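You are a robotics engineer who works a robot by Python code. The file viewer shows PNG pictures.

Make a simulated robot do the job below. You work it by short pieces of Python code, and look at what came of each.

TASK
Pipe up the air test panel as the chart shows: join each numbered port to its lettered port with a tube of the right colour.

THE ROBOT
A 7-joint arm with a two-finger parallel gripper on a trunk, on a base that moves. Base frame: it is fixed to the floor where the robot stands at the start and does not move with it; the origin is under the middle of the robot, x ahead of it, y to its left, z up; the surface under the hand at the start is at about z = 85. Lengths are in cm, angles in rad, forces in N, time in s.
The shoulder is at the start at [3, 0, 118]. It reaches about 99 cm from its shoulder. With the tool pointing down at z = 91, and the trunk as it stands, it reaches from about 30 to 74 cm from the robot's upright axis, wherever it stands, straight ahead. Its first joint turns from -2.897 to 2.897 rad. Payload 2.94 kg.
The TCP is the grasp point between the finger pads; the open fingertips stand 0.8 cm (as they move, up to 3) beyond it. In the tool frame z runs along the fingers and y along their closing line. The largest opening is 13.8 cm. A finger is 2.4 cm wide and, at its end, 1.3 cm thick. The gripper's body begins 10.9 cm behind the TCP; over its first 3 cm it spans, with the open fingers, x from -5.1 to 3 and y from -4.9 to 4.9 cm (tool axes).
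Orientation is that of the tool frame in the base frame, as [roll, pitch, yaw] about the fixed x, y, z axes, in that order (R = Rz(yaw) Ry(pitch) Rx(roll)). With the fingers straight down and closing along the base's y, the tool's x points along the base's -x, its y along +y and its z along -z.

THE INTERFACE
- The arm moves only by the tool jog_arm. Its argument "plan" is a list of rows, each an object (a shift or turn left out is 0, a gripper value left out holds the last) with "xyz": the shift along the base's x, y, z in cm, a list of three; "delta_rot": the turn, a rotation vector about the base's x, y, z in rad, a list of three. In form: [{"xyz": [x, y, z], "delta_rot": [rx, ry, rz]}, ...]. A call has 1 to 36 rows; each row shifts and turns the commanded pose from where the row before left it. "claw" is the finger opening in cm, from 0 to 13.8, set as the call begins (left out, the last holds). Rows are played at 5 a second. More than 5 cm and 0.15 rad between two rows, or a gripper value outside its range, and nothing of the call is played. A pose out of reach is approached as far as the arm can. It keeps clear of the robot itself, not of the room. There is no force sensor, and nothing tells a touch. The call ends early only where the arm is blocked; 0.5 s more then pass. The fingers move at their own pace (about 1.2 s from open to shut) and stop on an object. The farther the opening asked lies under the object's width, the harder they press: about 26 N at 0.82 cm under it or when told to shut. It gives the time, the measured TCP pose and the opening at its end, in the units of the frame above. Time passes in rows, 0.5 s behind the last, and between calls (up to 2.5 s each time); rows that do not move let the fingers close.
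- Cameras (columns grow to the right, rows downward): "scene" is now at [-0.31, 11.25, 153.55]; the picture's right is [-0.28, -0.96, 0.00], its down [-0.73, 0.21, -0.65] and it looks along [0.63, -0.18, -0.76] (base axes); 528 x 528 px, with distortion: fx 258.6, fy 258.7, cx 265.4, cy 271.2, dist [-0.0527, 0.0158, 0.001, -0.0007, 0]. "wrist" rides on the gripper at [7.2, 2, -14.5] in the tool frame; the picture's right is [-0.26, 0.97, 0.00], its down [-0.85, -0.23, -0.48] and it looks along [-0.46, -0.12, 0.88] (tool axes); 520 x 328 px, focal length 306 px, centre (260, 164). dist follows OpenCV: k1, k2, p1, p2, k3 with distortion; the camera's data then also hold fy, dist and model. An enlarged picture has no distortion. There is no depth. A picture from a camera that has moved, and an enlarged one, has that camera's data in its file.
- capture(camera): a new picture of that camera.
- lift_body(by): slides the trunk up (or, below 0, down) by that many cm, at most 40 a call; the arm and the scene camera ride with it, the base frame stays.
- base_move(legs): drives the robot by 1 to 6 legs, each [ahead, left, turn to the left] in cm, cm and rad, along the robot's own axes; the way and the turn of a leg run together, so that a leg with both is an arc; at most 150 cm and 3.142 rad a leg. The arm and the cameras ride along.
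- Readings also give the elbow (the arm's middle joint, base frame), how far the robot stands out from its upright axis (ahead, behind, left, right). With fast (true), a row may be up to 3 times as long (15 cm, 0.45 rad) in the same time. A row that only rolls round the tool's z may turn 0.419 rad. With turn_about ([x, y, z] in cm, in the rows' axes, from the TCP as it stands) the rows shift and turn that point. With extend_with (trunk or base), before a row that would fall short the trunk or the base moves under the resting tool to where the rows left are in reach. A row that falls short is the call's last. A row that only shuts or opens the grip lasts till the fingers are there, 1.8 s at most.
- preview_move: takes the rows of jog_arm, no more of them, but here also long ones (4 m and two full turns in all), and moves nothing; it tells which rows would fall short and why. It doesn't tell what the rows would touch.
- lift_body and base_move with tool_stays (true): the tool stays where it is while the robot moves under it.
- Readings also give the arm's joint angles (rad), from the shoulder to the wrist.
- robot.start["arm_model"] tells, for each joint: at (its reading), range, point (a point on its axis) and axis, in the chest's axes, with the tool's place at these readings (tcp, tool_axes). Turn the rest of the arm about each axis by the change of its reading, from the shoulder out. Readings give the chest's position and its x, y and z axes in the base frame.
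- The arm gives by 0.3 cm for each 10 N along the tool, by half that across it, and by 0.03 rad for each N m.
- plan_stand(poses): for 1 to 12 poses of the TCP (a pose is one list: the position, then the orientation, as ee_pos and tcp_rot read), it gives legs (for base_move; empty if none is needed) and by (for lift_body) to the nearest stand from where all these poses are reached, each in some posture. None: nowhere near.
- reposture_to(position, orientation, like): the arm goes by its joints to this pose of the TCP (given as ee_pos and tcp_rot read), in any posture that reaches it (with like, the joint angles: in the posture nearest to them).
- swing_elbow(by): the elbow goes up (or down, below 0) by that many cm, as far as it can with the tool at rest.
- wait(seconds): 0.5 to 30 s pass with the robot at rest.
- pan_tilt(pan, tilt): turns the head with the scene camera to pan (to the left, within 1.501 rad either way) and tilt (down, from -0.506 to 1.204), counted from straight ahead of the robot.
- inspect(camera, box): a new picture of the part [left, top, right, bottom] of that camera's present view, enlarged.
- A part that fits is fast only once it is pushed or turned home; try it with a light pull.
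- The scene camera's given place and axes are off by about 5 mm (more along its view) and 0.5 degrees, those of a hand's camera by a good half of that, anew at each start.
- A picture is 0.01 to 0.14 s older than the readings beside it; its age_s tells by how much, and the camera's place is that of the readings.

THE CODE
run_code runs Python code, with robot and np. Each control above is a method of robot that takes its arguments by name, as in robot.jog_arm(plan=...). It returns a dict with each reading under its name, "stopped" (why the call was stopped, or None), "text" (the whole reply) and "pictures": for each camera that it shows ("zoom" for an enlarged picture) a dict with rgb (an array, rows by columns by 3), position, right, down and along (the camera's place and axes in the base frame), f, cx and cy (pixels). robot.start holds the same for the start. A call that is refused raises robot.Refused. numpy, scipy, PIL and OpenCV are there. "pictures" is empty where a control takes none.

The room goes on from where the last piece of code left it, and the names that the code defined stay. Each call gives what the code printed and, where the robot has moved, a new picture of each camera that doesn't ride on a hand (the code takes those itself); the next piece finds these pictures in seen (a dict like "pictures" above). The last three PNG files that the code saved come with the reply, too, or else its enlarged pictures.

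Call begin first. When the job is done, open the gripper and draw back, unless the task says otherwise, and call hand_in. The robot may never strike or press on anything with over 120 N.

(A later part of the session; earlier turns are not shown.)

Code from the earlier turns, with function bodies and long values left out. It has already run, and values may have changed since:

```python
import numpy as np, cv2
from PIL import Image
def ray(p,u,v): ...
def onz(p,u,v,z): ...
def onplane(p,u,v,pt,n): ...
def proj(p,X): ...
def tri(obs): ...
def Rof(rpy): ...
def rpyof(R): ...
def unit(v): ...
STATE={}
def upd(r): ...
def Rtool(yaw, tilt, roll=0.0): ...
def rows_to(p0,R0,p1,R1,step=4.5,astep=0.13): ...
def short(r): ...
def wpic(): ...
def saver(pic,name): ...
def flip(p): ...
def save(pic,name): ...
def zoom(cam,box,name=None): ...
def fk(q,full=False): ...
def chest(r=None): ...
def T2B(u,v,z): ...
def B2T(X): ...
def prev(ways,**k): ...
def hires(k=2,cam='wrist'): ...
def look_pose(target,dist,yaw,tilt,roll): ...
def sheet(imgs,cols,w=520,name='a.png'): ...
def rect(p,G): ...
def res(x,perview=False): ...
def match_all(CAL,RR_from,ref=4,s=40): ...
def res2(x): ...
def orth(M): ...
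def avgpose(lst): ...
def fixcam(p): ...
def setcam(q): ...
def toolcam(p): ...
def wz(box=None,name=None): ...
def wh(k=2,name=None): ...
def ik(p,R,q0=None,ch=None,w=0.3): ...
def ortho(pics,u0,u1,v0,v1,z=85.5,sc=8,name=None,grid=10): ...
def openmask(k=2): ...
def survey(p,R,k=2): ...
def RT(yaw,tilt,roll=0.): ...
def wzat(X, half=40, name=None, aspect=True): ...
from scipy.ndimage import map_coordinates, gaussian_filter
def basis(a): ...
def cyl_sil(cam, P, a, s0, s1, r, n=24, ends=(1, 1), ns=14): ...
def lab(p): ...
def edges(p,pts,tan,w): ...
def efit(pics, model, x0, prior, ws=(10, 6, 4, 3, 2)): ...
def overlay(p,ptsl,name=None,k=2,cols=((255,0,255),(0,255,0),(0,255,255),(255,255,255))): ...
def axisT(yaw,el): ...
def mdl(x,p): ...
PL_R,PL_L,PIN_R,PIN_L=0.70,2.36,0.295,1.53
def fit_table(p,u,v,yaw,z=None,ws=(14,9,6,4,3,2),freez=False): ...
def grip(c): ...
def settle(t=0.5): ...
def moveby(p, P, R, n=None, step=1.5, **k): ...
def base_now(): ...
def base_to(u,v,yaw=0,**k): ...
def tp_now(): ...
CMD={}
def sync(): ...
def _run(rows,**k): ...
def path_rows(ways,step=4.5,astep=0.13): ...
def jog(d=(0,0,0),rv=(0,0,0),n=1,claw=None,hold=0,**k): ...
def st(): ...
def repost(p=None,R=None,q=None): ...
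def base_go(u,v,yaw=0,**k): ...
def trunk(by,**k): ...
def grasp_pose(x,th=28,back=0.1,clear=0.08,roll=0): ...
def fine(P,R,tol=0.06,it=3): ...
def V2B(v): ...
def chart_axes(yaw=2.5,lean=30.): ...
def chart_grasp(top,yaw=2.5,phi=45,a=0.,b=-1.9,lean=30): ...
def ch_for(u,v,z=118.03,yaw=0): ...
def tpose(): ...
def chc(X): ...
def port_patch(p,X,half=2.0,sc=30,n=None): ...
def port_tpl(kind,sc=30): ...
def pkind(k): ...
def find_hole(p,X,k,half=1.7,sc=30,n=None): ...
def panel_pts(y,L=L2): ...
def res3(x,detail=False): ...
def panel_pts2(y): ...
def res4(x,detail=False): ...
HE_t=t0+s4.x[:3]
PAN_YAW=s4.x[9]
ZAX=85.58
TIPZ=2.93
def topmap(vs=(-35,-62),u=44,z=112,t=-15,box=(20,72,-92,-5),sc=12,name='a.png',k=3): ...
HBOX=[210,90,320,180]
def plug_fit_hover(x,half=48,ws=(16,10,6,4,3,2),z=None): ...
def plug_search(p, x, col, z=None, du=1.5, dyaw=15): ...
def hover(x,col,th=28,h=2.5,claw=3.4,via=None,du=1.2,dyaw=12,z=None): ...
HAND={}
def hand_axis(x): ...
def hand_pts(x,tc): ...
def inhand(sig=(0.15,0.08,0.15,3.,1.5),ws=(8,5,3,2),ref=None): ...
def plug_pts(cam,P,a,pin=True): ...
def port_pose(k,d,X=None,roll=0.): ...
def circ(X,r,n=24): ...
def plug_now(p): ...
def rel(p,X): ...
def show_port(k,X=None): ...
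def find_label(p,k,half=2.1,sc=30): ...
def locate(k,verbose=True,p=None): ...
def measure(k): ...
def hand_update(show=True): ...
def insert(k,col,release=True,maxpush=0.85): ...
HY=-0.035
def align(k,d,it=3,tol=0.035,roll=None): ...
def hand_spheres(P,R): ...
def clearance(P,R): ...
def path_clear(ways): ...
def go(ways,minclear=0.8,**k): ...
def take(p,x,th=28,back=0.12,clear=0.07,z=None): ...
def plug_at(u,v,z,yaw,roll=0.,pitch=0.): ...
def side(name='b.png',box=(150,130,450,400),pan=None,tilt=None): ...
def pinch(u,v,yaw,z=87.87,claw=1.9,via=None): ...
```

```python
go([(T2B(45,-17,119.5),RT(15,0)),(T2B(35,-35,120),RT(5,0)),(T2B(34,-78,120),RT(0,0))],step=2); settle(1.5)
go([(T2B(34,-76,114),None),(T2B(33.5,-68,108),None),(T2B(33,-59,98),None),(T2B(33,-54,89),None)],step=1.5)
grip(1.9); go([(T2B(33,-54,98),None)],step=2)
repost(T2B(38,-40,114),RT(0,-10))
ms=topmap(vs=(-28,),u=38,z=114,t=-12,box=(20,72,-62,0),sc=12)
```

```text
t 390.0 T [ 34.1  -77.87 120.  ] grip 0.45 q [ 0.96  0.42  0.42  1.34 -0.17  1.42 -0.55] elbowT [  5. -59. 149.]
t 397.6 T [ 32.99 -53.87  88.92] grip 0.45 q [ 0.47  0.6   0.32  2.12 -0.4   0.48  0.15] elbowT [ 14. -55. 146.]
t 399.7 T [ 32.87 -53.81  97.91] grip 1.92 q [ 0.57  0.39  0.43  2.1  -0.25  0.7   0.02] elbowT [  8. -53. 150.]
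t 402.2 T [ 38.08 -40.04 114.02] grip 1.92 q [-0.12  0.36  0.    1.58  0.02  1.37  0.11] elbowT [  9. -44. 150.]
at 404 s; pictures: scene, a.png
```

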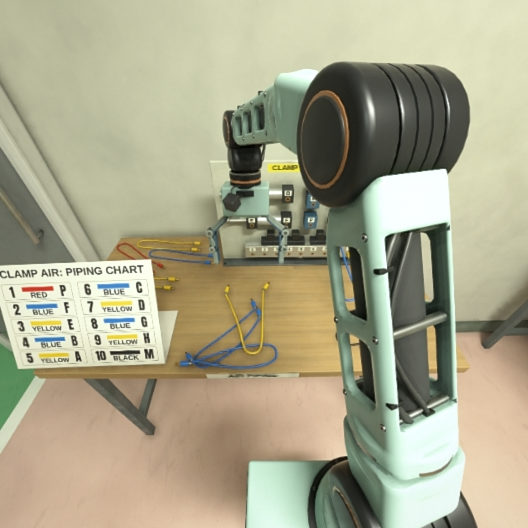

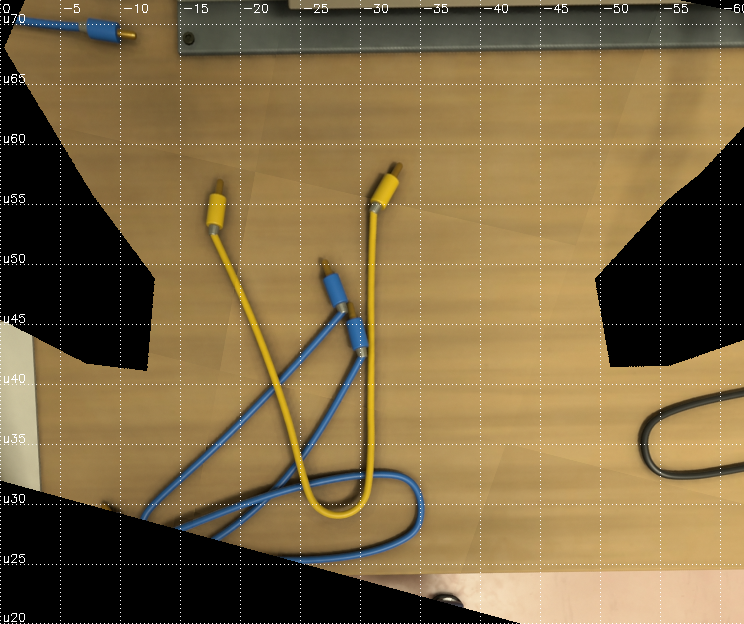

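```python
ph,xh,o=hover((57.2,-32.6,-28),'yellow'); st(); save(dict(rgb=o),'a.png')
```

```text
hover [ 56.155 -32.212  85.58  -29.831] search 0.23 {'n': 36, 'inl': 0.78, 'med': 0.23}
t 407.2 T [ 54.91 -31.35  90.59] grip 3.4 q [-0.64  0.87 -0.35  1.6  -0.29  0.41  1.18] elbowT [ 18. -29. 139.]
at 407 s; pictures: scene, a.png
```

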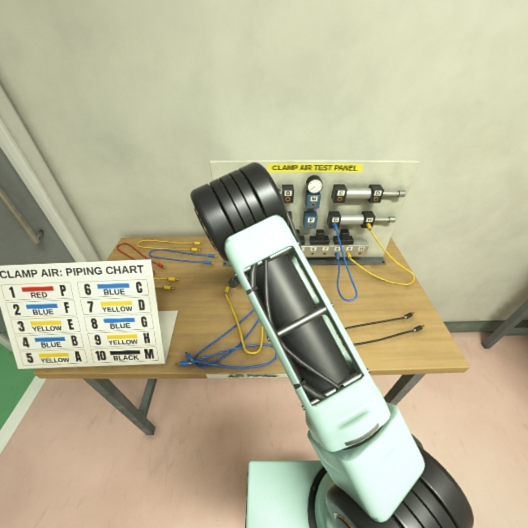

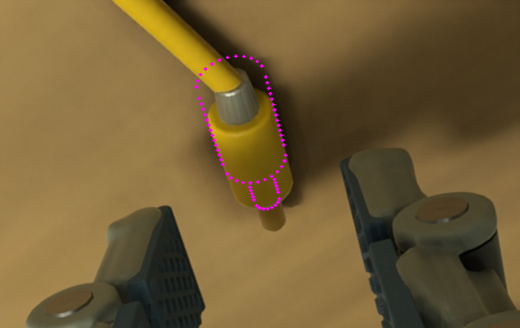

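```python
src24=r'''
def cmask(p,col):
    hsv=cv2.cvtColor(cv2.GaussianBlur(p['rgb'],(0,0),1).astype(np.float32)/255,cv2.COLOR_RGB2HSV); h,s,v=hsv[...,0],hsv[...,1],hsv[...,2]
    return {'blue':(h>195)&(h<235)&(s>0.55),'yellow':(h>43.5)&(h<62)&(s>0.72),'red':((h<16)|(h>345))&(s>0.6),'black':(v<0.33)&(s<0.4)}[col].astype(np.float32)
def plug_search(p,x,col,z=None,du=1.5,dyaw=15):
    z=ZAX if z is None else z
    m=cmask(p,col); best=(-1e9,)
    D=np.array([T2B(d0,d1,0) for d0 in np.arange(-du,du+0.01,0.1) for d1 in np.arange(-du,du+0.01,0.1)])
    def smp(P):
        uv=proj(p,(P[None]+D[:,None]).reshape(-1,3)); return map_coordinates(m,[uv[:,1]-.5,uv[:,0]-.5],order=0,cval=0).reshape(len(D),-1).mean(1)
    for yaw in np.arange(x[3]-dyaw,x[3]+dyaw+0.1,3):
        ax=axisT(yaw,0); P0=T2B(x[0],x[1],z); A=cyl_sil(p['position'],P0,ax,-PL_L,0,PL_R,n=20,ns=6)
        inn=A[0]-A[2]*0.15; out=A[0]+A[2]*0.2
        sc=smp(inn)-smp(out); j=np.argmax(sc)
        if sc[j]>best[0]: best=(sc[j],*B2T(P0+D[j]),yaw)
    return np.array([*best[1:],0.]),best[0]
def refit(p,x,col,z=None,du=1.5,dyaw=12):
    xs,sc=plug_search(p,x,col,z=z,du=du,dyaw=dyaw); xn,inf,pts=fit_table(p,xs[0],xs[1],xs[3],z=z,ws=(6,4,3,2))
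    print('fit',xn[:4],'search',round(sc,2),inf); p['good']=sc>0.45 and inf['n']>50 and inf['inl']>0.7
    return xn,overlay(p,[pts],k=1)
def hover(x,col,th=28,h=2.5,claw=3.4,via=None,du=1.2,dyaw=12,z=None):
    x=np.array([x[0],x[1],ZAX if z is None else z,x[2],0.]); P,R=grasp_pose(x,th)
    go((via or [])+[(P+[0,0,h+4],R)],claw=claw,quiet=True); go([(P+[0,0,h],R)],step=2,quiet=True); settle()
    p=wzat(T2B(*x[:3])-axisT(x[3],0)*0.8,56)
    xn,o=refit(p,x,col,z,du,dyaw); return p,xn,o
'''
open('lib24.py','w').write(src24); exec(src24)
xh,o=refit(ph,[57.2,-32.6,ZAX,-28],'yellow'); save(dict(rgb=o),'a.png')
```

```text
fit [ 56.903 -32.64   85.58  -29.748] search 0.59 {'n': 68, 'inl': 0.96, 'med': 0.2}
at 407 s; pictures: a.png
```

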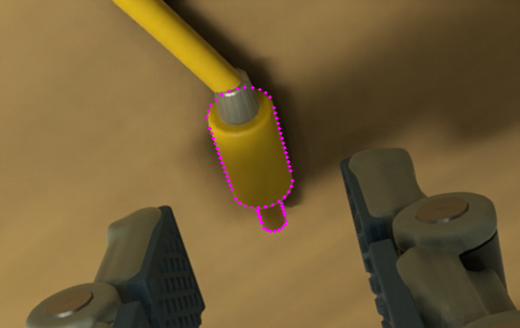

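```python
o1=take(ph,xh)
jog((0,0,2),n=2); settle(); o2=hand_update()
HAND['roll']=-30
go([plug_at(59,-38,92,-20,-10),plug_at(62,-50,91.5,-5,-30),port_pose('7',4.5,roll=-30)],step=2.5); settle(); o3=hand_update()
sheet([o1,o2,o3],3,400); save(flip(wz()),'b.png')
```

```text
low [ 56.884 -32.638  85.58  -29.692] {'n': 67, 'inl': 0.81, 'med': 0.34}
 down [ 56.908 -32.562  85.699 -29.887  -1.022] {'n': 65, 'inl': 0.95, 'med': 0.16} e [-0.043  0.089  0.028]
 tool [-0.995  0.039  3.368] ahead of finger 0.03 grip 1.39
 hand [ -1.125  -0.016   3.316 -28.957  -0.487] d [-0.13   0.019 -0.052 -0.636 -0.487] {'n': 34, 'inl': 0.71, 'med': 0.53} 1.39
t 414.6 T [ 60.95 -53.44  93.12] grip 1.39 q [-0.41  0.93 -0.48  1.59 -0.67  0.27  0.65] elbowT [ 22. -35. 137.]
 hand [ -1.136  -0.027   3.323 -29.149  -0.538] d [-0.141  0.008 -0.045 -0.829 -0.538] {'n': 34, 'inl': 0.74, 'med': 0.44} 1.39
at 415 s; pictures: scene, a.png, b.png
```

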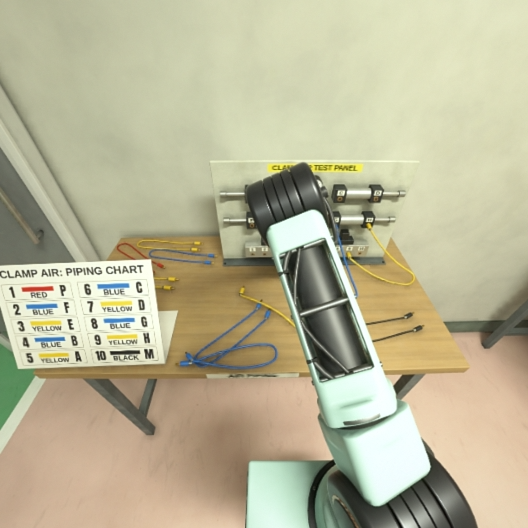

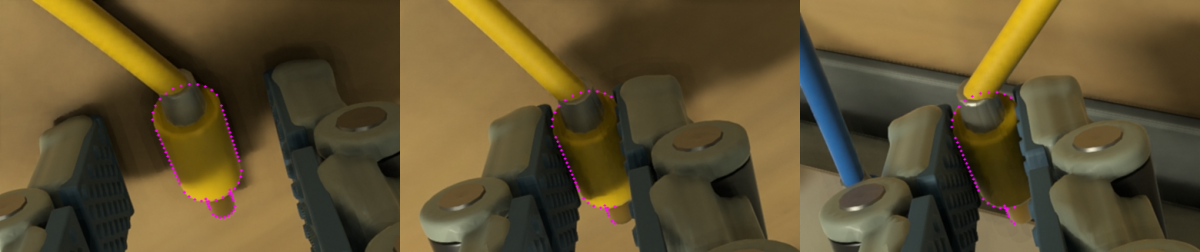

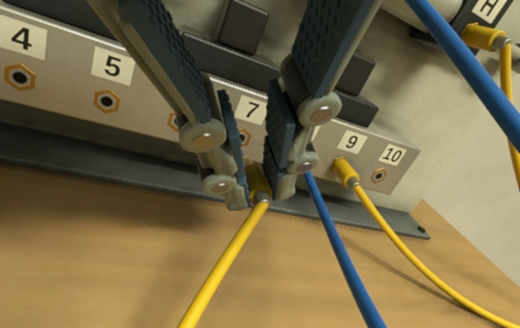

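```python
ok,ims=insert('7','yellow'); sheet(ims,2,400,'b.png')
if ok:
    go([(T2B(52,-38,110),RT(0,15))],quiet=True)
    ms=topmap(vs=(-30,),u=40,z=114,t=-12,box=(20,72,-62,0),sc=12)
```

```text
aligned 7 it 2 feat 5 [-0.086  0.04   0.006] [-1.94  -0.043  0.005 -0.085 -0.139]
 in -0.75 [-0.831 -0.015 -0.004  0.021 -0.081]
 push 0.4 [ 0.031 -0.01  -0.007 -0.15  -0.529]
 pull [0.024 0.013 0.031 0.268 0.3  ]
RESULT 7 True
at 430 s; pictures: scene, b.png, a.png
```

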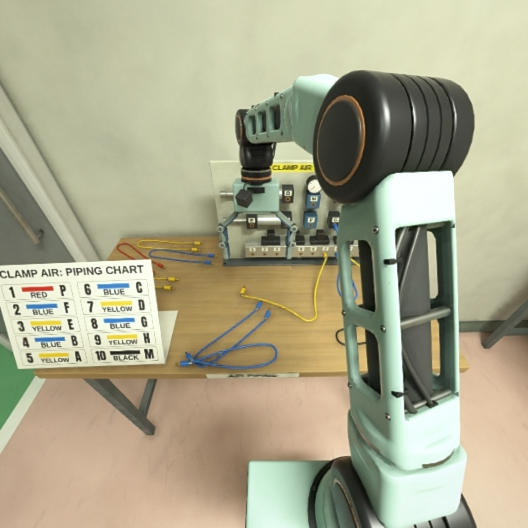

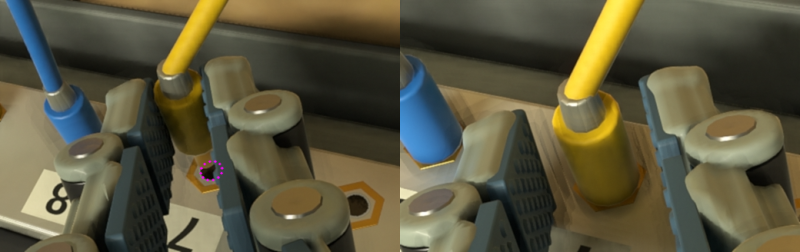

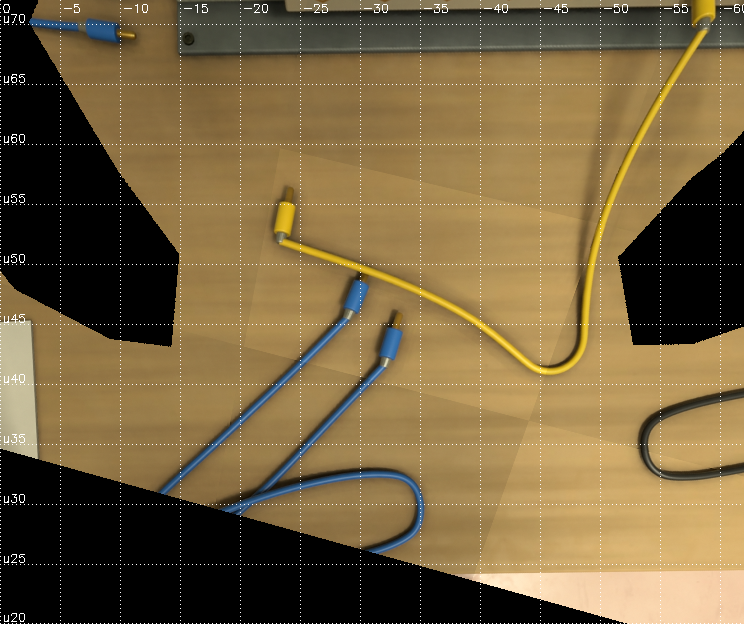

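```python
base_go(-4,-48)
ph,xh,o=hover((55.1,-23.9,-8),'yellow'); st(); ims=[o]
if ph['good']:
    o1=take(ph,xh); jog((0,0,2),n=2); settle(); o2=hand_update(); ims+=[o1,o2]
    go([plug_at(54,-28,100,0),plug_at(55,-42,116,-10),plug_at(59,-58,117,-10),port_pose('D',4.5)],step=2.5); settle(); ims.append(hand_update())
sheet(ims,4,320); save(flip(wz()),'b.png')
```

```text
base [ -3.81 -47.77  -0.48] None tcp [ 45.736 -32.294 114.03 ]
fit [ 54.971 -24.05   85.58  -11.114] search 0.62 {'n': 68, 'inl': 0.88, 'med': 0.16}
t 434.8 T [ 52.89 -23.45  90.62] grip 3.41 q [-0.81  0.76 -0.3   1.82 -0.51  0.25  1.24] elbowT [ 19. -29. 142.]
 low [ 54.918 -24.005  85.58  -11.027] {'n': 66, 'inl': 0.83, 'med': 0.4}
 down [ 54.824 -23.992  85.702 -11.195  -1.123] {'n': 65, 'inl': 0.89, 'med': 0.11} e [-0.006 -0.113  0.003]
 tool [-1.07  -0.111  3.436] ahead of finger 0.13 grip 1.41
 hand [ -1.085  -0.003   3.454 -29.876   0.397] d [-0.015  0.032  0.019 -1.551  0.397] {'n': 34, 'inl': 0.88, 'med': 0.32} 1.41
t 446.0 T [ 61.37 -68.3  116.4 ] grip 1.41 q [ 0.32  0.45 -0.1   1.47  0.35  0.76 -0.61] elbowT [ 17. -54. 149.]
 hand [ -1.07   -0.012   3.47  -29.839   0.297] d [-0.     0.023  0.035 -1.514  0.297] {'n': 35, 'inl': 0.77, 'med': 0.38} 1.41
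at 447 s; pictures: scene, a.png, b.png
```

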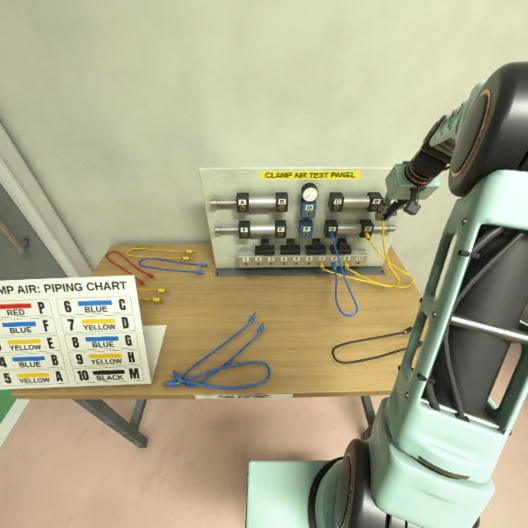

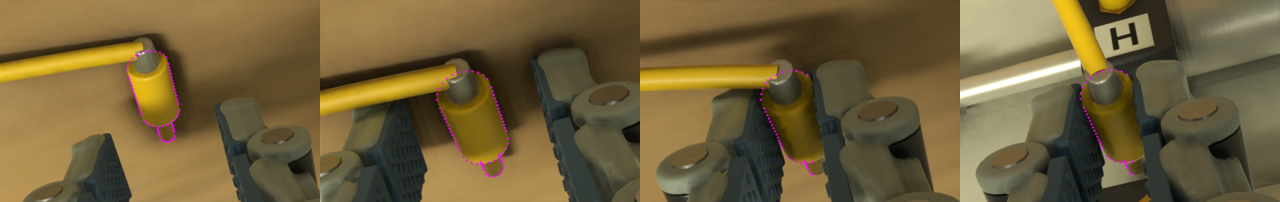

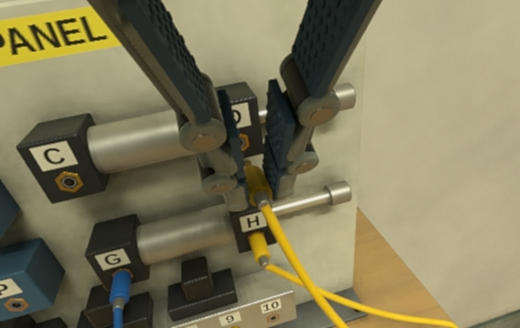

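```python
ok,ims=insert('D','yellow'); sheet(ims,2,400,'b.png')
if ok:
    m=survey(T2B(38,-60,112),RT(0,25)); save(flip(m),'a.png')
```

```text
aligned D it 3 feat 4 [-0.036 -0.011  0.016] [-1.937  0.017 -0.031 -0.222  0.055]
 in -0.75 [-1.006 -0.008 -0.068 -0.279 -0.103]
 push 0.4 [-0.323 -0.014 -0.086 -0.133 -0.755]
 push 0.55 [-0.017 -0.015 -0.086 -0.146 -0.596]
 pull [-0.025 -0.012 -0.075 -0.402  0.34 ]
RESULT D True
at 465 s; pictures: scene, b.png, a.png
```

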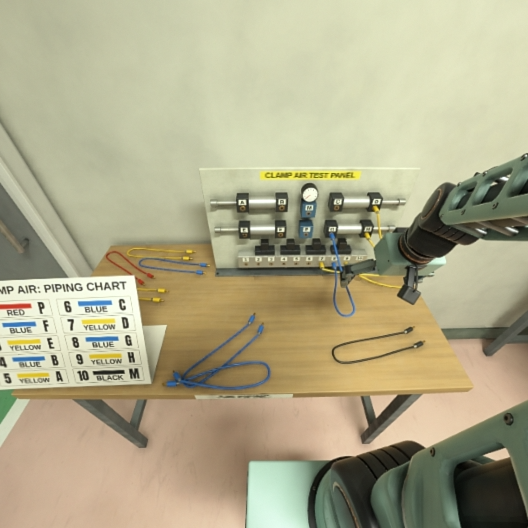

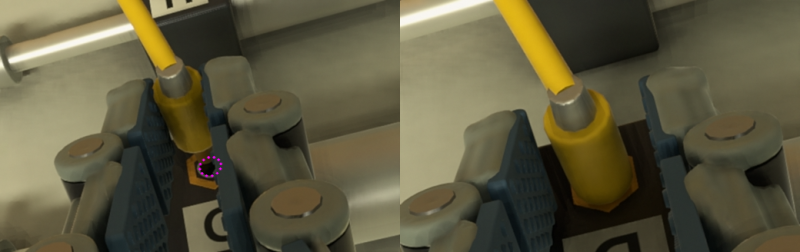

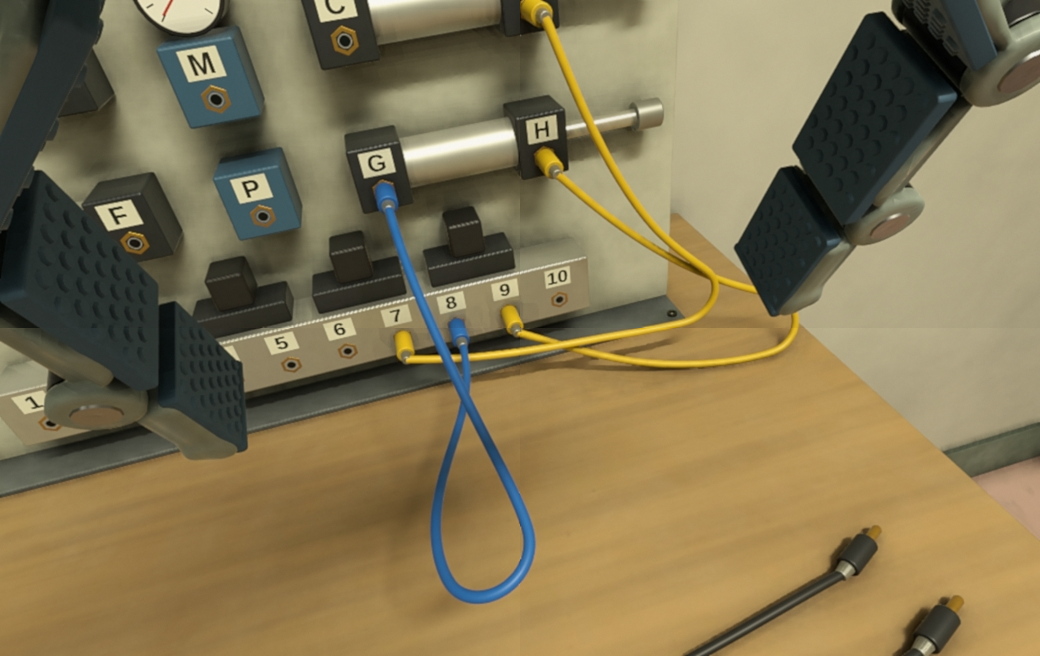

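```python
ms=topmap(vs=(-68,),u=36,z=114,t=-12,box=(22,72,-92,-45),sc=12)
m2=survey(T2B(44,-48,113),RT(-35,10))
# triangulate the yellow legs near port 10
save(flip(m2),'b.png')
```

```text
at 469 s; pictures: scene, a.png, b.png
```

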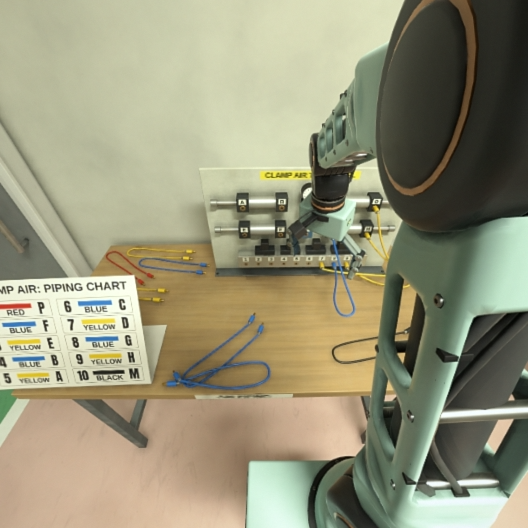

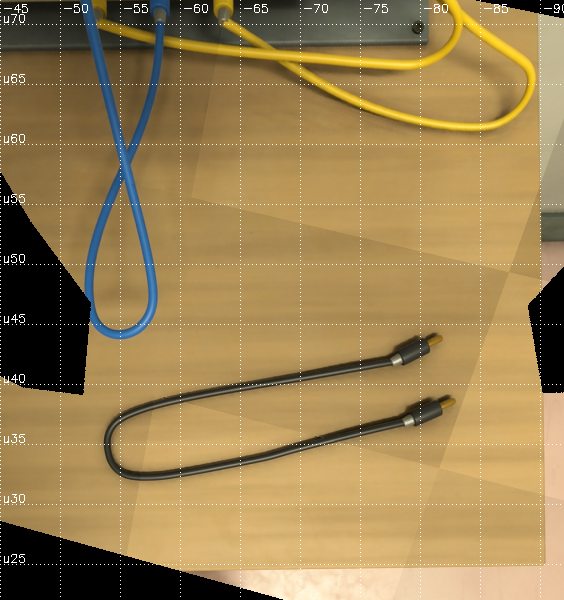

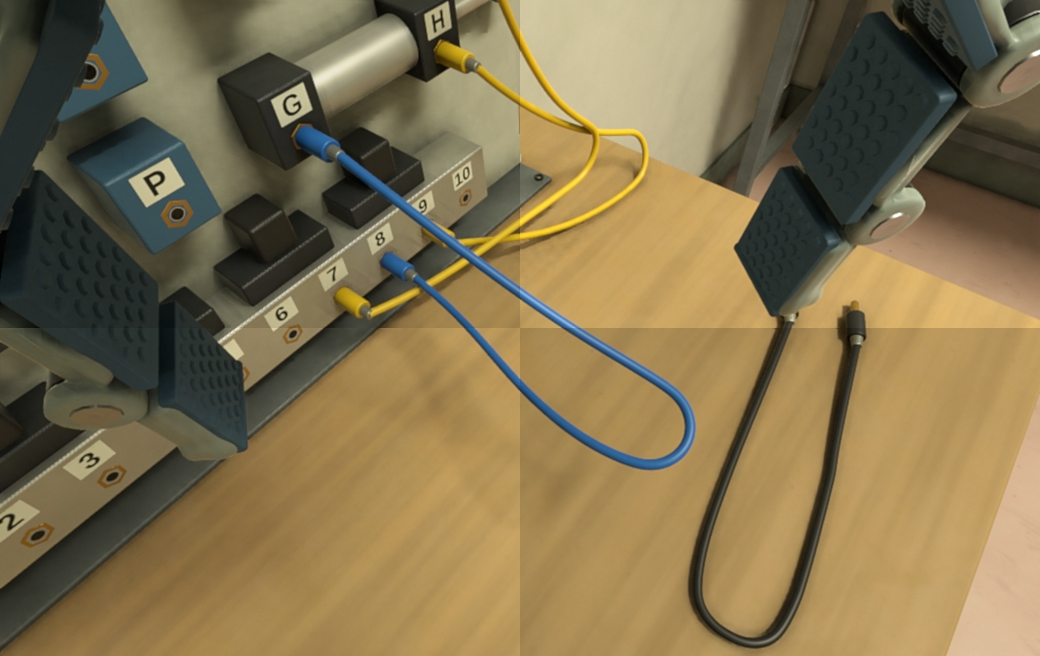

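```python
F2=flip(m2);F1=flip(m);c0=ms[0]['position']
cands=[]
for z in (88,89,90,91,92,93,94):
    G=T2B(67.1,-68.5,85.5); X=c0+(G-c0)*(z-c0[2])/(G[2]-c0[2]); print(z,B2T(X),proj(F2,X)[0],proj(F1,X)[0])
ph,xh,o=hover((43.4,-80.7,-68),'black',th=38,via=[(T2B(36,-70,112),RT(-50,30))]); st(); save(dict(rgb=o),'a.png')
```

```text
88 [ 65.067 -68.351  88.   ] [496.721 241.656] [572.239 349.869]
89 [ 64.254 -68.292  89.   ] [502.587 237.581] [573.861 346.587]
90 [ 63.441 -68.233  90.   ] [508.72  233.321] [575.564 343.142]
91 [ 62.628 -68.173  91.   ] [515.138 228.863] [577.355 339.519]
92 [ 61.815 -68.114  92.   ] [521.861 224.192] [579.24  335.705]
93 [ 61.002 -68.054  93.   ] [528.913 219.294] [581.227 331.685]
94 [ 60.189 -67.995  94.   ] [536.316 214.152] [583.324 327.441]
fit [ 43.108 -80.489  85.58  -64.98 ] search 0.38 {'n': 49, 'inl': 0.8, 'med': 0.49}
t 473.3 T [ 42.35 -77.89  90.49] grip 3.43 q [-0.31  0.88 -0.8   2.13 -0.36 -0.09  1.39] elbowT [ 28. -41. 139.]
at 473 s; pictures: scene, a.png
```

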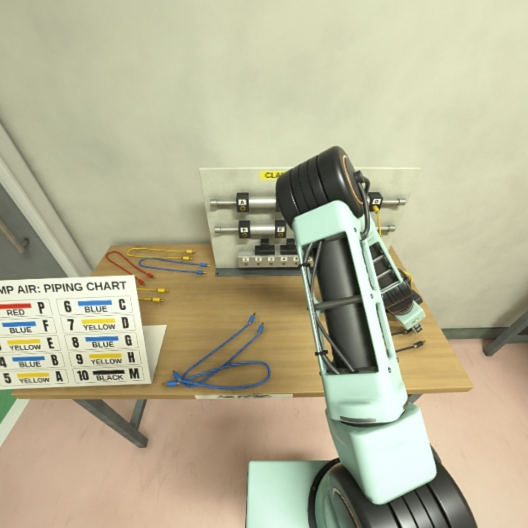

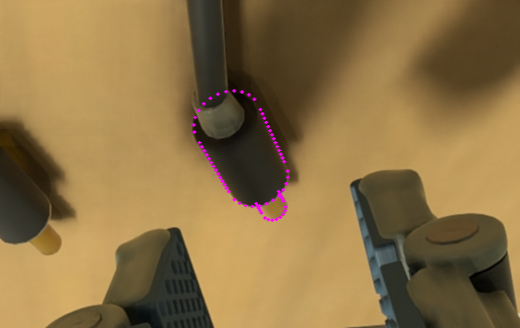

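```python
jog((0,0,4),n=2)
base_go(-11,-52,tool_stays=True); trunk(-14,tool_stays=True); st()
q,e=ik(CMD['p'],CMD['R']); print(q,e)
```

```text
base [-11.16 -51.66  -0.36] None tcp [ 42.544 -77.793  94.53 ]
trunk left [-25.8, 19.5] None
t 480.1 T [ 42.48 -77.71  94.46] grip 3.43 q [-0.4   0.5  -0.78  1.89 -0.38  0.49  1.23] elbowT [ 11. -47. 134.]
[ 0.192  0.384 -0.039  1.89  -0.919  0.664  1.641] 0.0005966077974025283
at 480 s; pictures: scene
```

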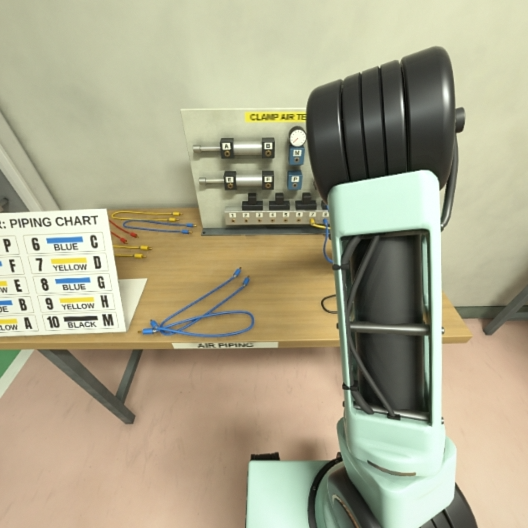

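```python
ph,xh,o=hover((43.1,-80.5,-65),'black',th=38,du=0.6,dyaw=6)
o1=take(ph,xh,th=38,back=0.1); jog((0,0,2.5),n=2); settle(); o2=hand_update()
sheet([o,o1,o2],3,440)
```

```text
fit [ 43.183 -80.493  85.58  -69.42 ] search 0.34 {'n': 40, 'inl': 0.53, 'med': 0.99}
 low [ 43.169 -80.311  85.58  -63.865] {'n': 58, 'inl': 0.84, 'med': 0.37}
 down [ 43.241 -80.606  85.476 -63.511  -0.051] {'n': 56, 'inl': 0.95, 'med': 0.24} e [ 0.12  -0.335 -0.131]
 down [ 42.841 -79.485  86.128 -67.184  -9.279] {'n': 45, 'inl': 0.64, 'med': 0.53} e [-0.239  1.178  0.43 ]
 down [ 43.268 -80.65   85.518 -63.454  -0.056] {'n': 53, 'inl': 0.96, 'med': 0.24} e [ 0.161 -0.775 -0.239]
 tool [-1.2   -0.168  4.324] ahead of finger 0.86 grip 1.41
 hand [ -1.205  -0.144   4.299 -37.619  -0.285] d [-0.005 -0.109 -0.025  0.581 -0.285] {'n': 22, 'inl': 0.64, 'med': 0.74} 1.41
at 489 s; pictures: scene, a.png
```

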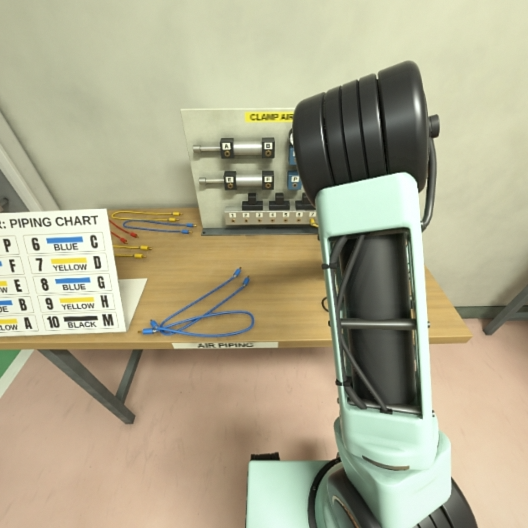

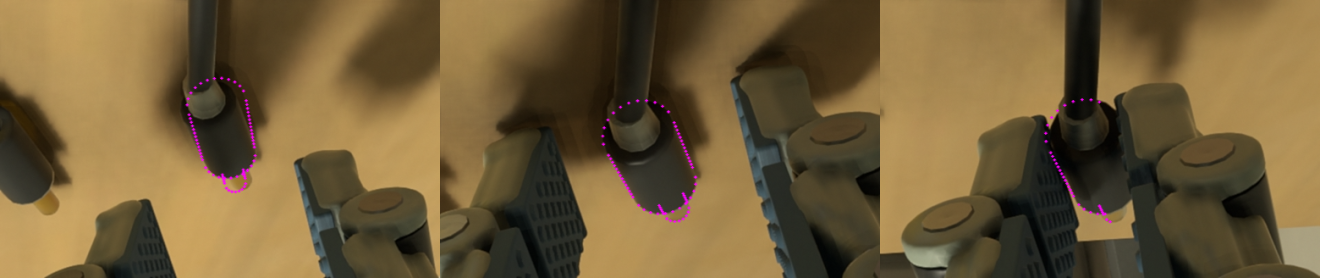

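```python
jog((0,0,-2.5),n=4); grip(3.0); settle()
p=wz(HBOX)
best=None
for du in (-0.2,0,0.2):
  for dy in (-2,1):
    a=axisT(-63.5,0); X=B2T(T2B(43.24,-80.6,ZAX)+a*du)
    x,inf,pts=fit_table(p,X[0],X[1],-63.5+dy,ws=(6,4,3,2)); print(x,inf)
    if best is None or inf['n']*inf['inl']>best[0]: best=(inf['n']*inf['inl'],x,pts)
im=overlay(p,[best[2]],k=2); Image.fromarray((255*(im/255.)**0.6).astype(np.uint8)).save('a.png')
print(B2T(p['tp']))
```

```text
[ 43.121 -80.221  85.58  -66.871  -0.   ] {'n': 55, 'inl': 0.67, 'med': 0.55}
[ 43.121 -80.221  85.58  -66.871  -0.   ] {'n': 55, 'inl': 0.69, 'med': 0.55}
[ 43.121 -80.221  85.58  -66.873  -0.   ] {'n': 54, 'inl': 0.69, 'med': 0.53}
[ 43.121 -80.221  85.58  -66.871  -0.   ] {'n': 54, 'inl': 0.69, 'med': 0.52}
[ 43.326 -80.686  85.58  -66.592   0.   ] {'n': 41, 'inl': 0.66, 'med': 0.6}
[ 43.307 -80.64   85.58  -66.563   0.   ] {'n': 42, 'inl': 0.64, 'med': 0.81}
[ 41.789 -77.2    88.154]
at 492 s; pictures: scene, a.png
```

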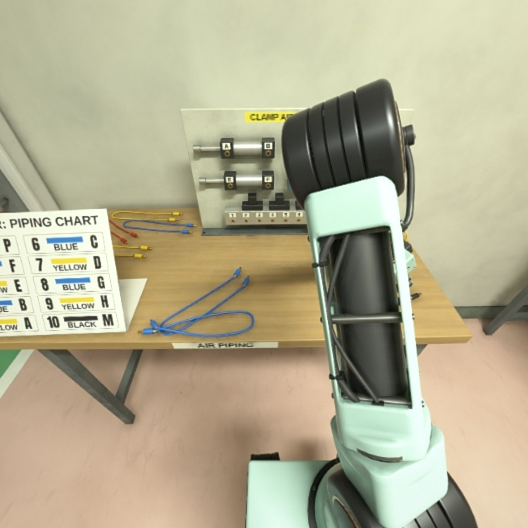

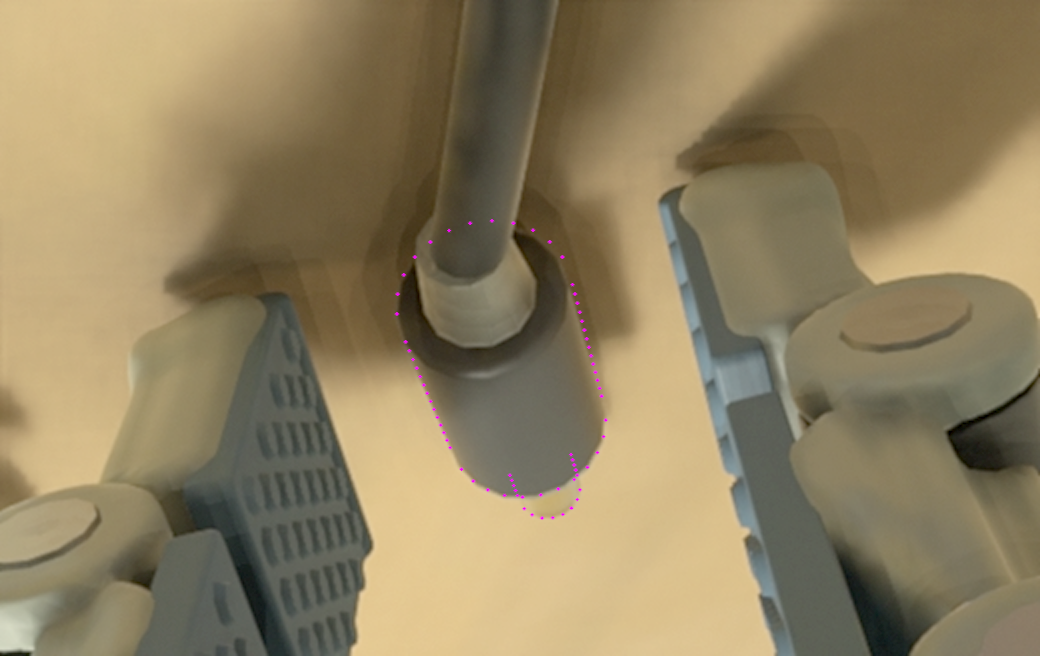

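```python
src25=r'''
def plug_vis(cam,P,a,pts):
    cam=np.array(cam); s=(pts-P)@a; sc=(cam-P)@a; w=np.ones(len(pts))
    def rad_at(s0):
        k=(s0-sc)/(s-sc+1e-9); Q=cam+(pts-cam)*k[:,None]-P; return np.linalg.norm(Q-np.outer(Q@a,a),axis=1)
    if sc<0:
        w[(s>0.2)&(rad_at(0.)<PL_R+0.04)]=0
        for s0,r in ((-PL_L-0.1,0.5),(-PL_L-0.45,0.47),(-PL_L-0.8,0.42)): w[(s<-PL_L+0.1)&(rad_at(s0)<r)]=0
    return w
def fit_table(p,u,v,yaw,z=None,ws=(14,9,6,4,3,2),freez=False,ps=0.7):
    z=ZAX if z is None else z
    P0=T2B(u,v,z);a0=axisT(yaw,0); W=plug_vis(p['position'],P0,a0,plug_pts(p['position'],P0,a0)[0])
    m=lambda x,p: (*plug_pts(p['position'],T2B(x[0],x[1],x[2]),axisT(x[3],x[4])),W)
    x,inf=efit([p],m,[u,v,z,yaw,0],lambda x:[(x[2]-z)/(0.12 if freez else 0.003),x[4]/(ps if freez else 0.02)],ws)
    return x,inf,m(x,p)[0][W>0]
def fit_best(p,x,z=None,freez=True,ps=0.7):
    best=None; a=axisT(x[3],0)
    for du in (0,-0.2,0.2):
        X=B2T(T2B(*x[:3])+a*du); r=fit_table(p,X[0],X[1],x[3],z=z,ws=(6,4,3,2),freez=freez,ps=ps); sc=r[1]['n']*r[1]['inl']-10*r[1]['med']
        if best is None or sc>best[0]: best=(sc,r)
        if r[1]['inl']>0.9 and r[1]['n']>50: break
    return best[1]
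if '_hp0' not in globals(): _hp0=hand_pts
def hand_pts(x,tc):
    pts,tan,w=_hp0(x,tc); return pts,tan,w*plug_vis(tc['position'],np.array(x[:3]),hand_axis(x),pts)
def take(p,x,th=28,back=0.13,clear=0.05,z=None,first=True):
    x1=x
    if first:
        P,R=grasp_pose(x,th,back,clear); moveby(p,P+[0,0,0.7],R); settle()
        p=wz(HBOX); x1,inf,pts=fit_best(p,x,z); print(' low',x1,inf)
    P,R=grasp_pose(x1,th,back,clear); moveby(p,P,R,n=2); settle()
    for i in range(3):
        p=wz(HBOX); x2,inf,pts=fit_best(p,x1,z)
        Pt=p['tR'].T@(T2B(*x2[:3])-p['tp']); at=p['tR'].T@axisT(x2[3],x2[4])
        P2,R2=grasp_pose(x2,th,back,clear); e=P2-p['tp']; ea=e@axisT(x2[3],0)
        print(' down',x2,inf,'e',B2T(e))
        if inf['inl']<0.7 or np.linalg.norm(T2B(*x2[:3])-T2B(*x1[:3]))>0.55:
            save(dict(rgb=overlay(p,[pts],k=1)),'a.png'); raise RuntimeError('doubtful fit')
        if i==2 or (-0.12<ea<0.12 and e[2]>-0.1 and np.linalg.norm(e[:2])<0.25): break
        jog(e*0.7); settle()
    o=overlay(p,[pts],k=1); HAND.clear(); HAND['open']=p
    grip(0); settle(0.5)
    HAND['x']=np.array([Pt[0],HY,Pt[2],np.degrees(np.arctan2(-at[2],-at[0])),0.]); HAND['x0']=HAND['x'].copy()
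    t=np.radians(-HAND['x'][3]); print(' tool',Pt,'ahead of finger',round((-Pt[0]-1.2)*np.cos(t)+(Pt[2]-TIPZ)*np.sin(t),2),'grip',STATE['grip'])
    if not 1.25<STATE['grip']<1.55: raise RuntimeError('bad grip')
    return o
'''
open('lib25.py','w').write(src25); exec(src25)
x,inf,pts=fit_best(p,np.array([43.2,-80.4,ZAX,-66.5,0])); print(x,inf)
o1=take(p,x,th=38,back=0.1,first=False); jog((0,0,2.5),n=2); settle(); o2=hand_update()
def gam(im,g=0.6): return (255*(im/255.)**g).astype(np.uint8)
sheet([gam(o1),gam(o2)],2,520)
```

```text
[ 43.22  -80.509  85.441 -66.641  -0.009] {'n': 52, 'inl': 0.9, 'med': 0.28}
 down [ 43.189 -80.522  85.5   -66.72    0.027] {'n': 49, 'inl': 0.86, 'med': 0.18} e [ 0.031 -0.025 -0.153]
 down [ 43.167 -80.517  85.531 -66.696   0.062] {'n': 49, 'inl': 0.88, 'med': 0.2} e [ 0.026 -0.034 -0.153]
 down [ 43.148 -80.514  85.513 -66.72    0.065] {'n': 49, 'inl': 0.88, 'med': 0.17} e [ 0.023 -0.028 -0.148]
 tool [-0.723  0.006  3.779] ahead of finger 0.14 grip 1.41
 hand [ -0.738  -0.066   3.744 -37.423   0.162] d [-0.015 -0.031 -0.034  0.245  0.162] {'n': 23, 'inl': 0.78, 'med': 0.63} 1.41
at 497 s; pictures: scene, a.png
```

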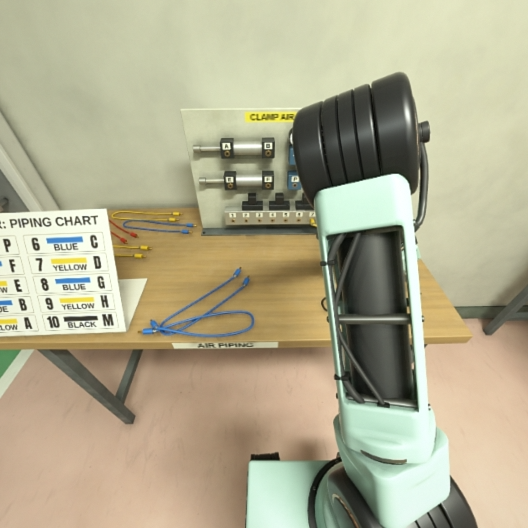

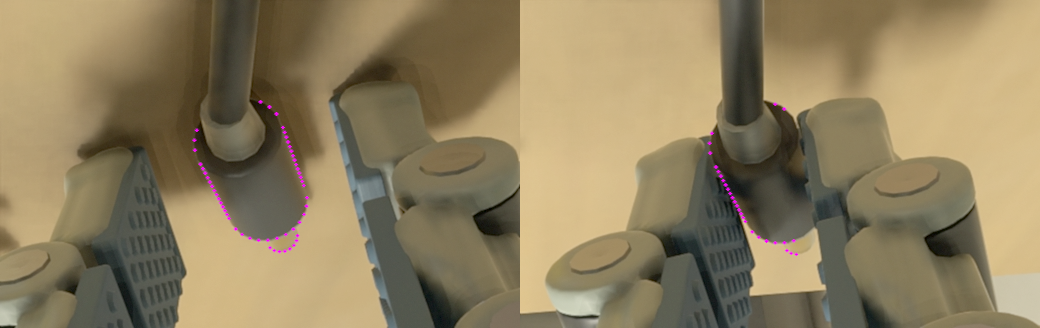

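```python
x=HAND['x'].copy(); d=unit(HE_t-x[:3]); x[:3]+=0.1*d; x[1]=-0.035; x[3]=-37.8; x[4]=0; HAND['x']=x; HAND['x0']=x.copy(); HAND['roll']=-20
go([plug_at(50,-75,95,-30,-5),plug_at(58,-68.5,95,0,-20),plug_at(65.6,-68.5,94.5,PAN_YAW,-20)],step=2); settle()
a=flip(wz())
go([port_pose('10',2.4,roll=-20)],step=1); settle()
b=flip(wz()); p,x,inf,o=inhand(); print(x,inf)
sheet([a['rgb'],b['rgb'],gam(o)],3,440)
```

```text
t 500.9 T [ 62.86 -67.76  96.79] grip 1.41 q [ 0.12  0.6  -0.05  1.51 -0.42  0.34  0.06] elbowT [ 15. -55. 132.]
t 502.5 T [ 63.18 -67.78  93.31] grip 1.41 q [ 0.08  0.65 -0.1   1.53 -0.44  0.27  0.1 ] elbowT [ 16. -55. 130.]
[ -0.708  -0.065   3.719 -37.673   0.045] {'n': 16, 'inl': 0.81, 'med': 0.38}
at 503 s; pictures: scene, a.png
```

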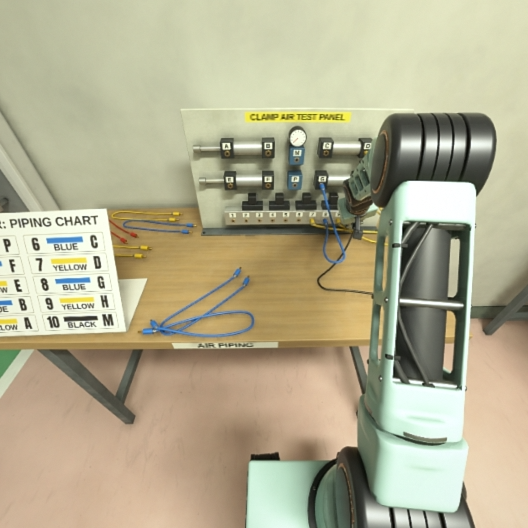

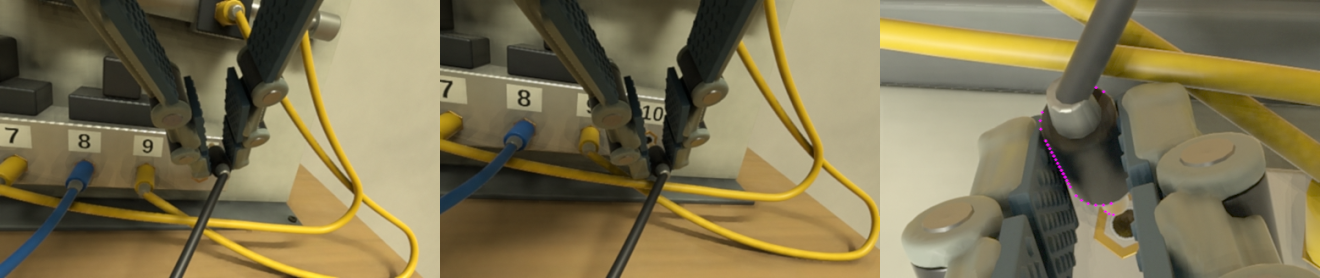

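```python
HAND['x'][1]=-0.05
ok,ims=insert('10','black'); sheet([gam(i,0.8) for i in ims],2,400,'b.png')
if ok:
    go([(CMD['p']+T2B(-10,0,8),None),(T2B(42,-62,114),RT(0,20))],step=2.5,quiet=True)
    trunk(8)
    ms=topmap(vs=(-62,-25),u=36,z=116,t=-12,box=(20,72,-92,0),sc=10)
```

```text
aligned 10 it 1 feat 1 [ 0.025 -0.049  0.048] [-2.114  0.008  0.043 -0.186 -0.247]
 in -0.75 [-0.794 -0.095 -0.122 -0.191 -0.592]
 push 0.4 [-0.186 -0.112 -0.104 -0.354 -0.973]
 push 0.55 [ 0.132 -0.093 -0.139 -0.312 -0.938]
 pull [ 0.109 -0.095 -0.117 -0.2   -0.283]
RESULT 10 True
trunk left [-33.8, 11.5] None
at 524 s; pictures: scene, b.png, a.png
```

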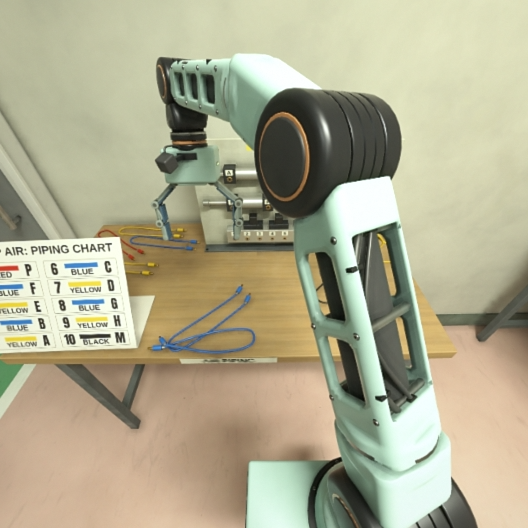

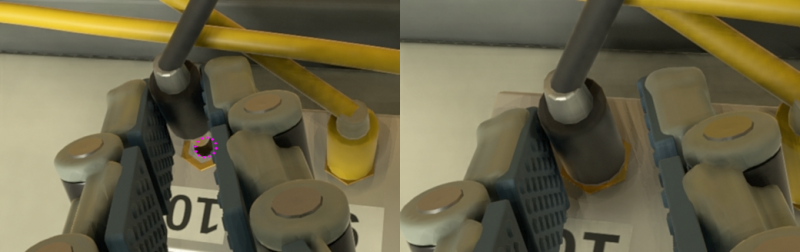

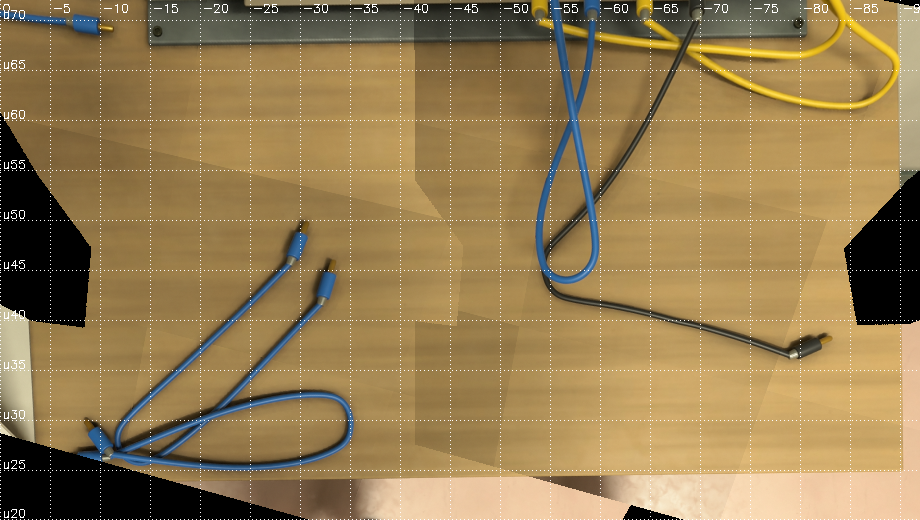

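```python
base_go(-10,-42)
ph,xh,o=hover((44.7,-32.8,-12),'blue',claw=3.0); st(); ims=[o]
if ph['good']:
    o1=take(ph,xh); jog((0,0,2.5),n=2); settle(); o2=hand_update(); ims+=[o1,o2]; HAND['roll']=-25
    go([plug_at(52,-38,91,-15,-10),plug_at(61,-47,91.5,-5,-25),port_pose('6',4.5,roll=-25)],step=2); settle(); ims.append(hand_update())
sheet(ims,4,320); save(flip(wz()),'b.png')
```

```text
base [ -9.83 -42.37  -0.36] None tcp [ 37.098 -15.268 115.72 ]
fit [ 44.56  -32.897  85.58  -16.475] search 0.38 {'n': 63, 'inl': 0.9, 'med': 0.4}
t 529.5 T [ 41.94 -32.28  90.49] grip 2.95 q [-0.64  0.44 -0.34  2.19 -0.76  0.16  1.3 ] elbowT [  9. -33. 142.]
at 529 s; pictures: scene, a.png, b.png
```

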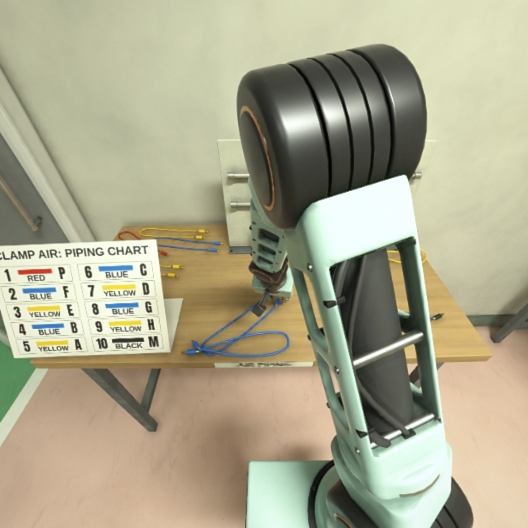

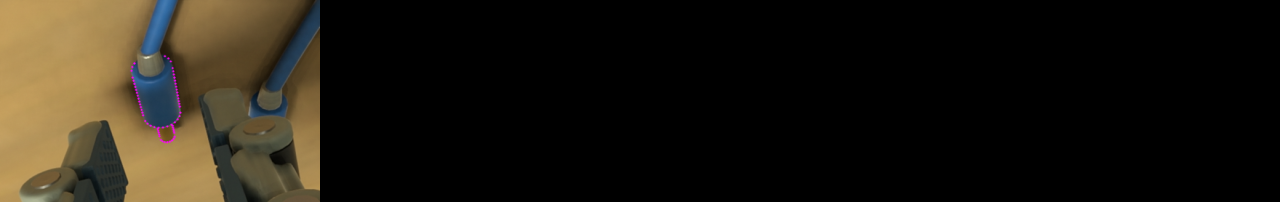

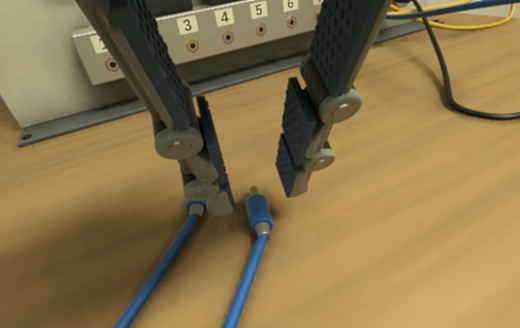

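```python
src24=src24.replace("sc>0.45 and inf['n']>50","sc>0.3 and inf['n']>45").replace("(h<235)&(s>0.55)","(h<235)&(s>0.47)")
open('lib24.py','w').write(src24); exec(src24)
jog((0,0,2),n=1); trunk(-8,tool_stays=True)
ph,xh,o=hover((44.56,-32.9,-16),'blue',claw=3.0); st(); ims=[o]
if ph['good']:
    o1=take(ph,xh); jog((0,0,2.5),n=2); settle(); o2=hand_update(); ims+=[o1,o2]; HAND['roll']=-25
    go([plug_at(52,-38,91,-15,-10),plug_at(61,-47,91.5,-5,-25),port_pose('6',4.5,roll=-25)],step=2); settle(); ims.append(hand_update())
sheet(ims,4,320); save(flip(wz()),'b.png')
```

```text
trunk left [-25.7, 19.7] None
fit [ 44.583 -32.917  85.58  -16.505] search 0.44 {'n': 62, 'inl': 0.9, 'med': 0.19}
t 534.4 T [ 41.98 -32.03  90.66] grip 2.95 q [-0.48  0.26 -0.13  2.12 -0.62  0.44  1.15] elbowT [  5. -37. 137.]
 low [ 44.559 -32.915  85.653 -16.755  -0.543] {'n': 61, 'inl': 0.92, 'med': 0.2}
 down [ 44.626 -32.885  85.587 -16.814  -0.628] {'n': 59, 'inl': 0.9, 'med': 0.16} e [-0.069 -0.022 -0.048]
 tool [-1.024 -0.038  3.424] ahead of finger 0.08 grip 1.41
 hand [ -1.03   -0.013   3.428 -28.569   0.275] d [-0.006  0.022  0.004 -0.084  0.275] {'n': 30, 'inl': 0.97, 'med': 0.24} 1.41
t 543.0 T [ 61.09 -49.08  93.32] grip 1.41 q [-0.15  0.62 -0.11  1.53 -0.67  0.58  0.44] elbowT [ 17. -40. 131.]
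 hand [ -1.02   -0.04    3.451 -29.134  -0.428] d [ 0.004 -0.005  0.028 -0.648 -0.428] {'n': 27, 'inl': 0.7, 'med': 0.56} 1.41
at 543 s; pictures: scene, a.png, b.png
```

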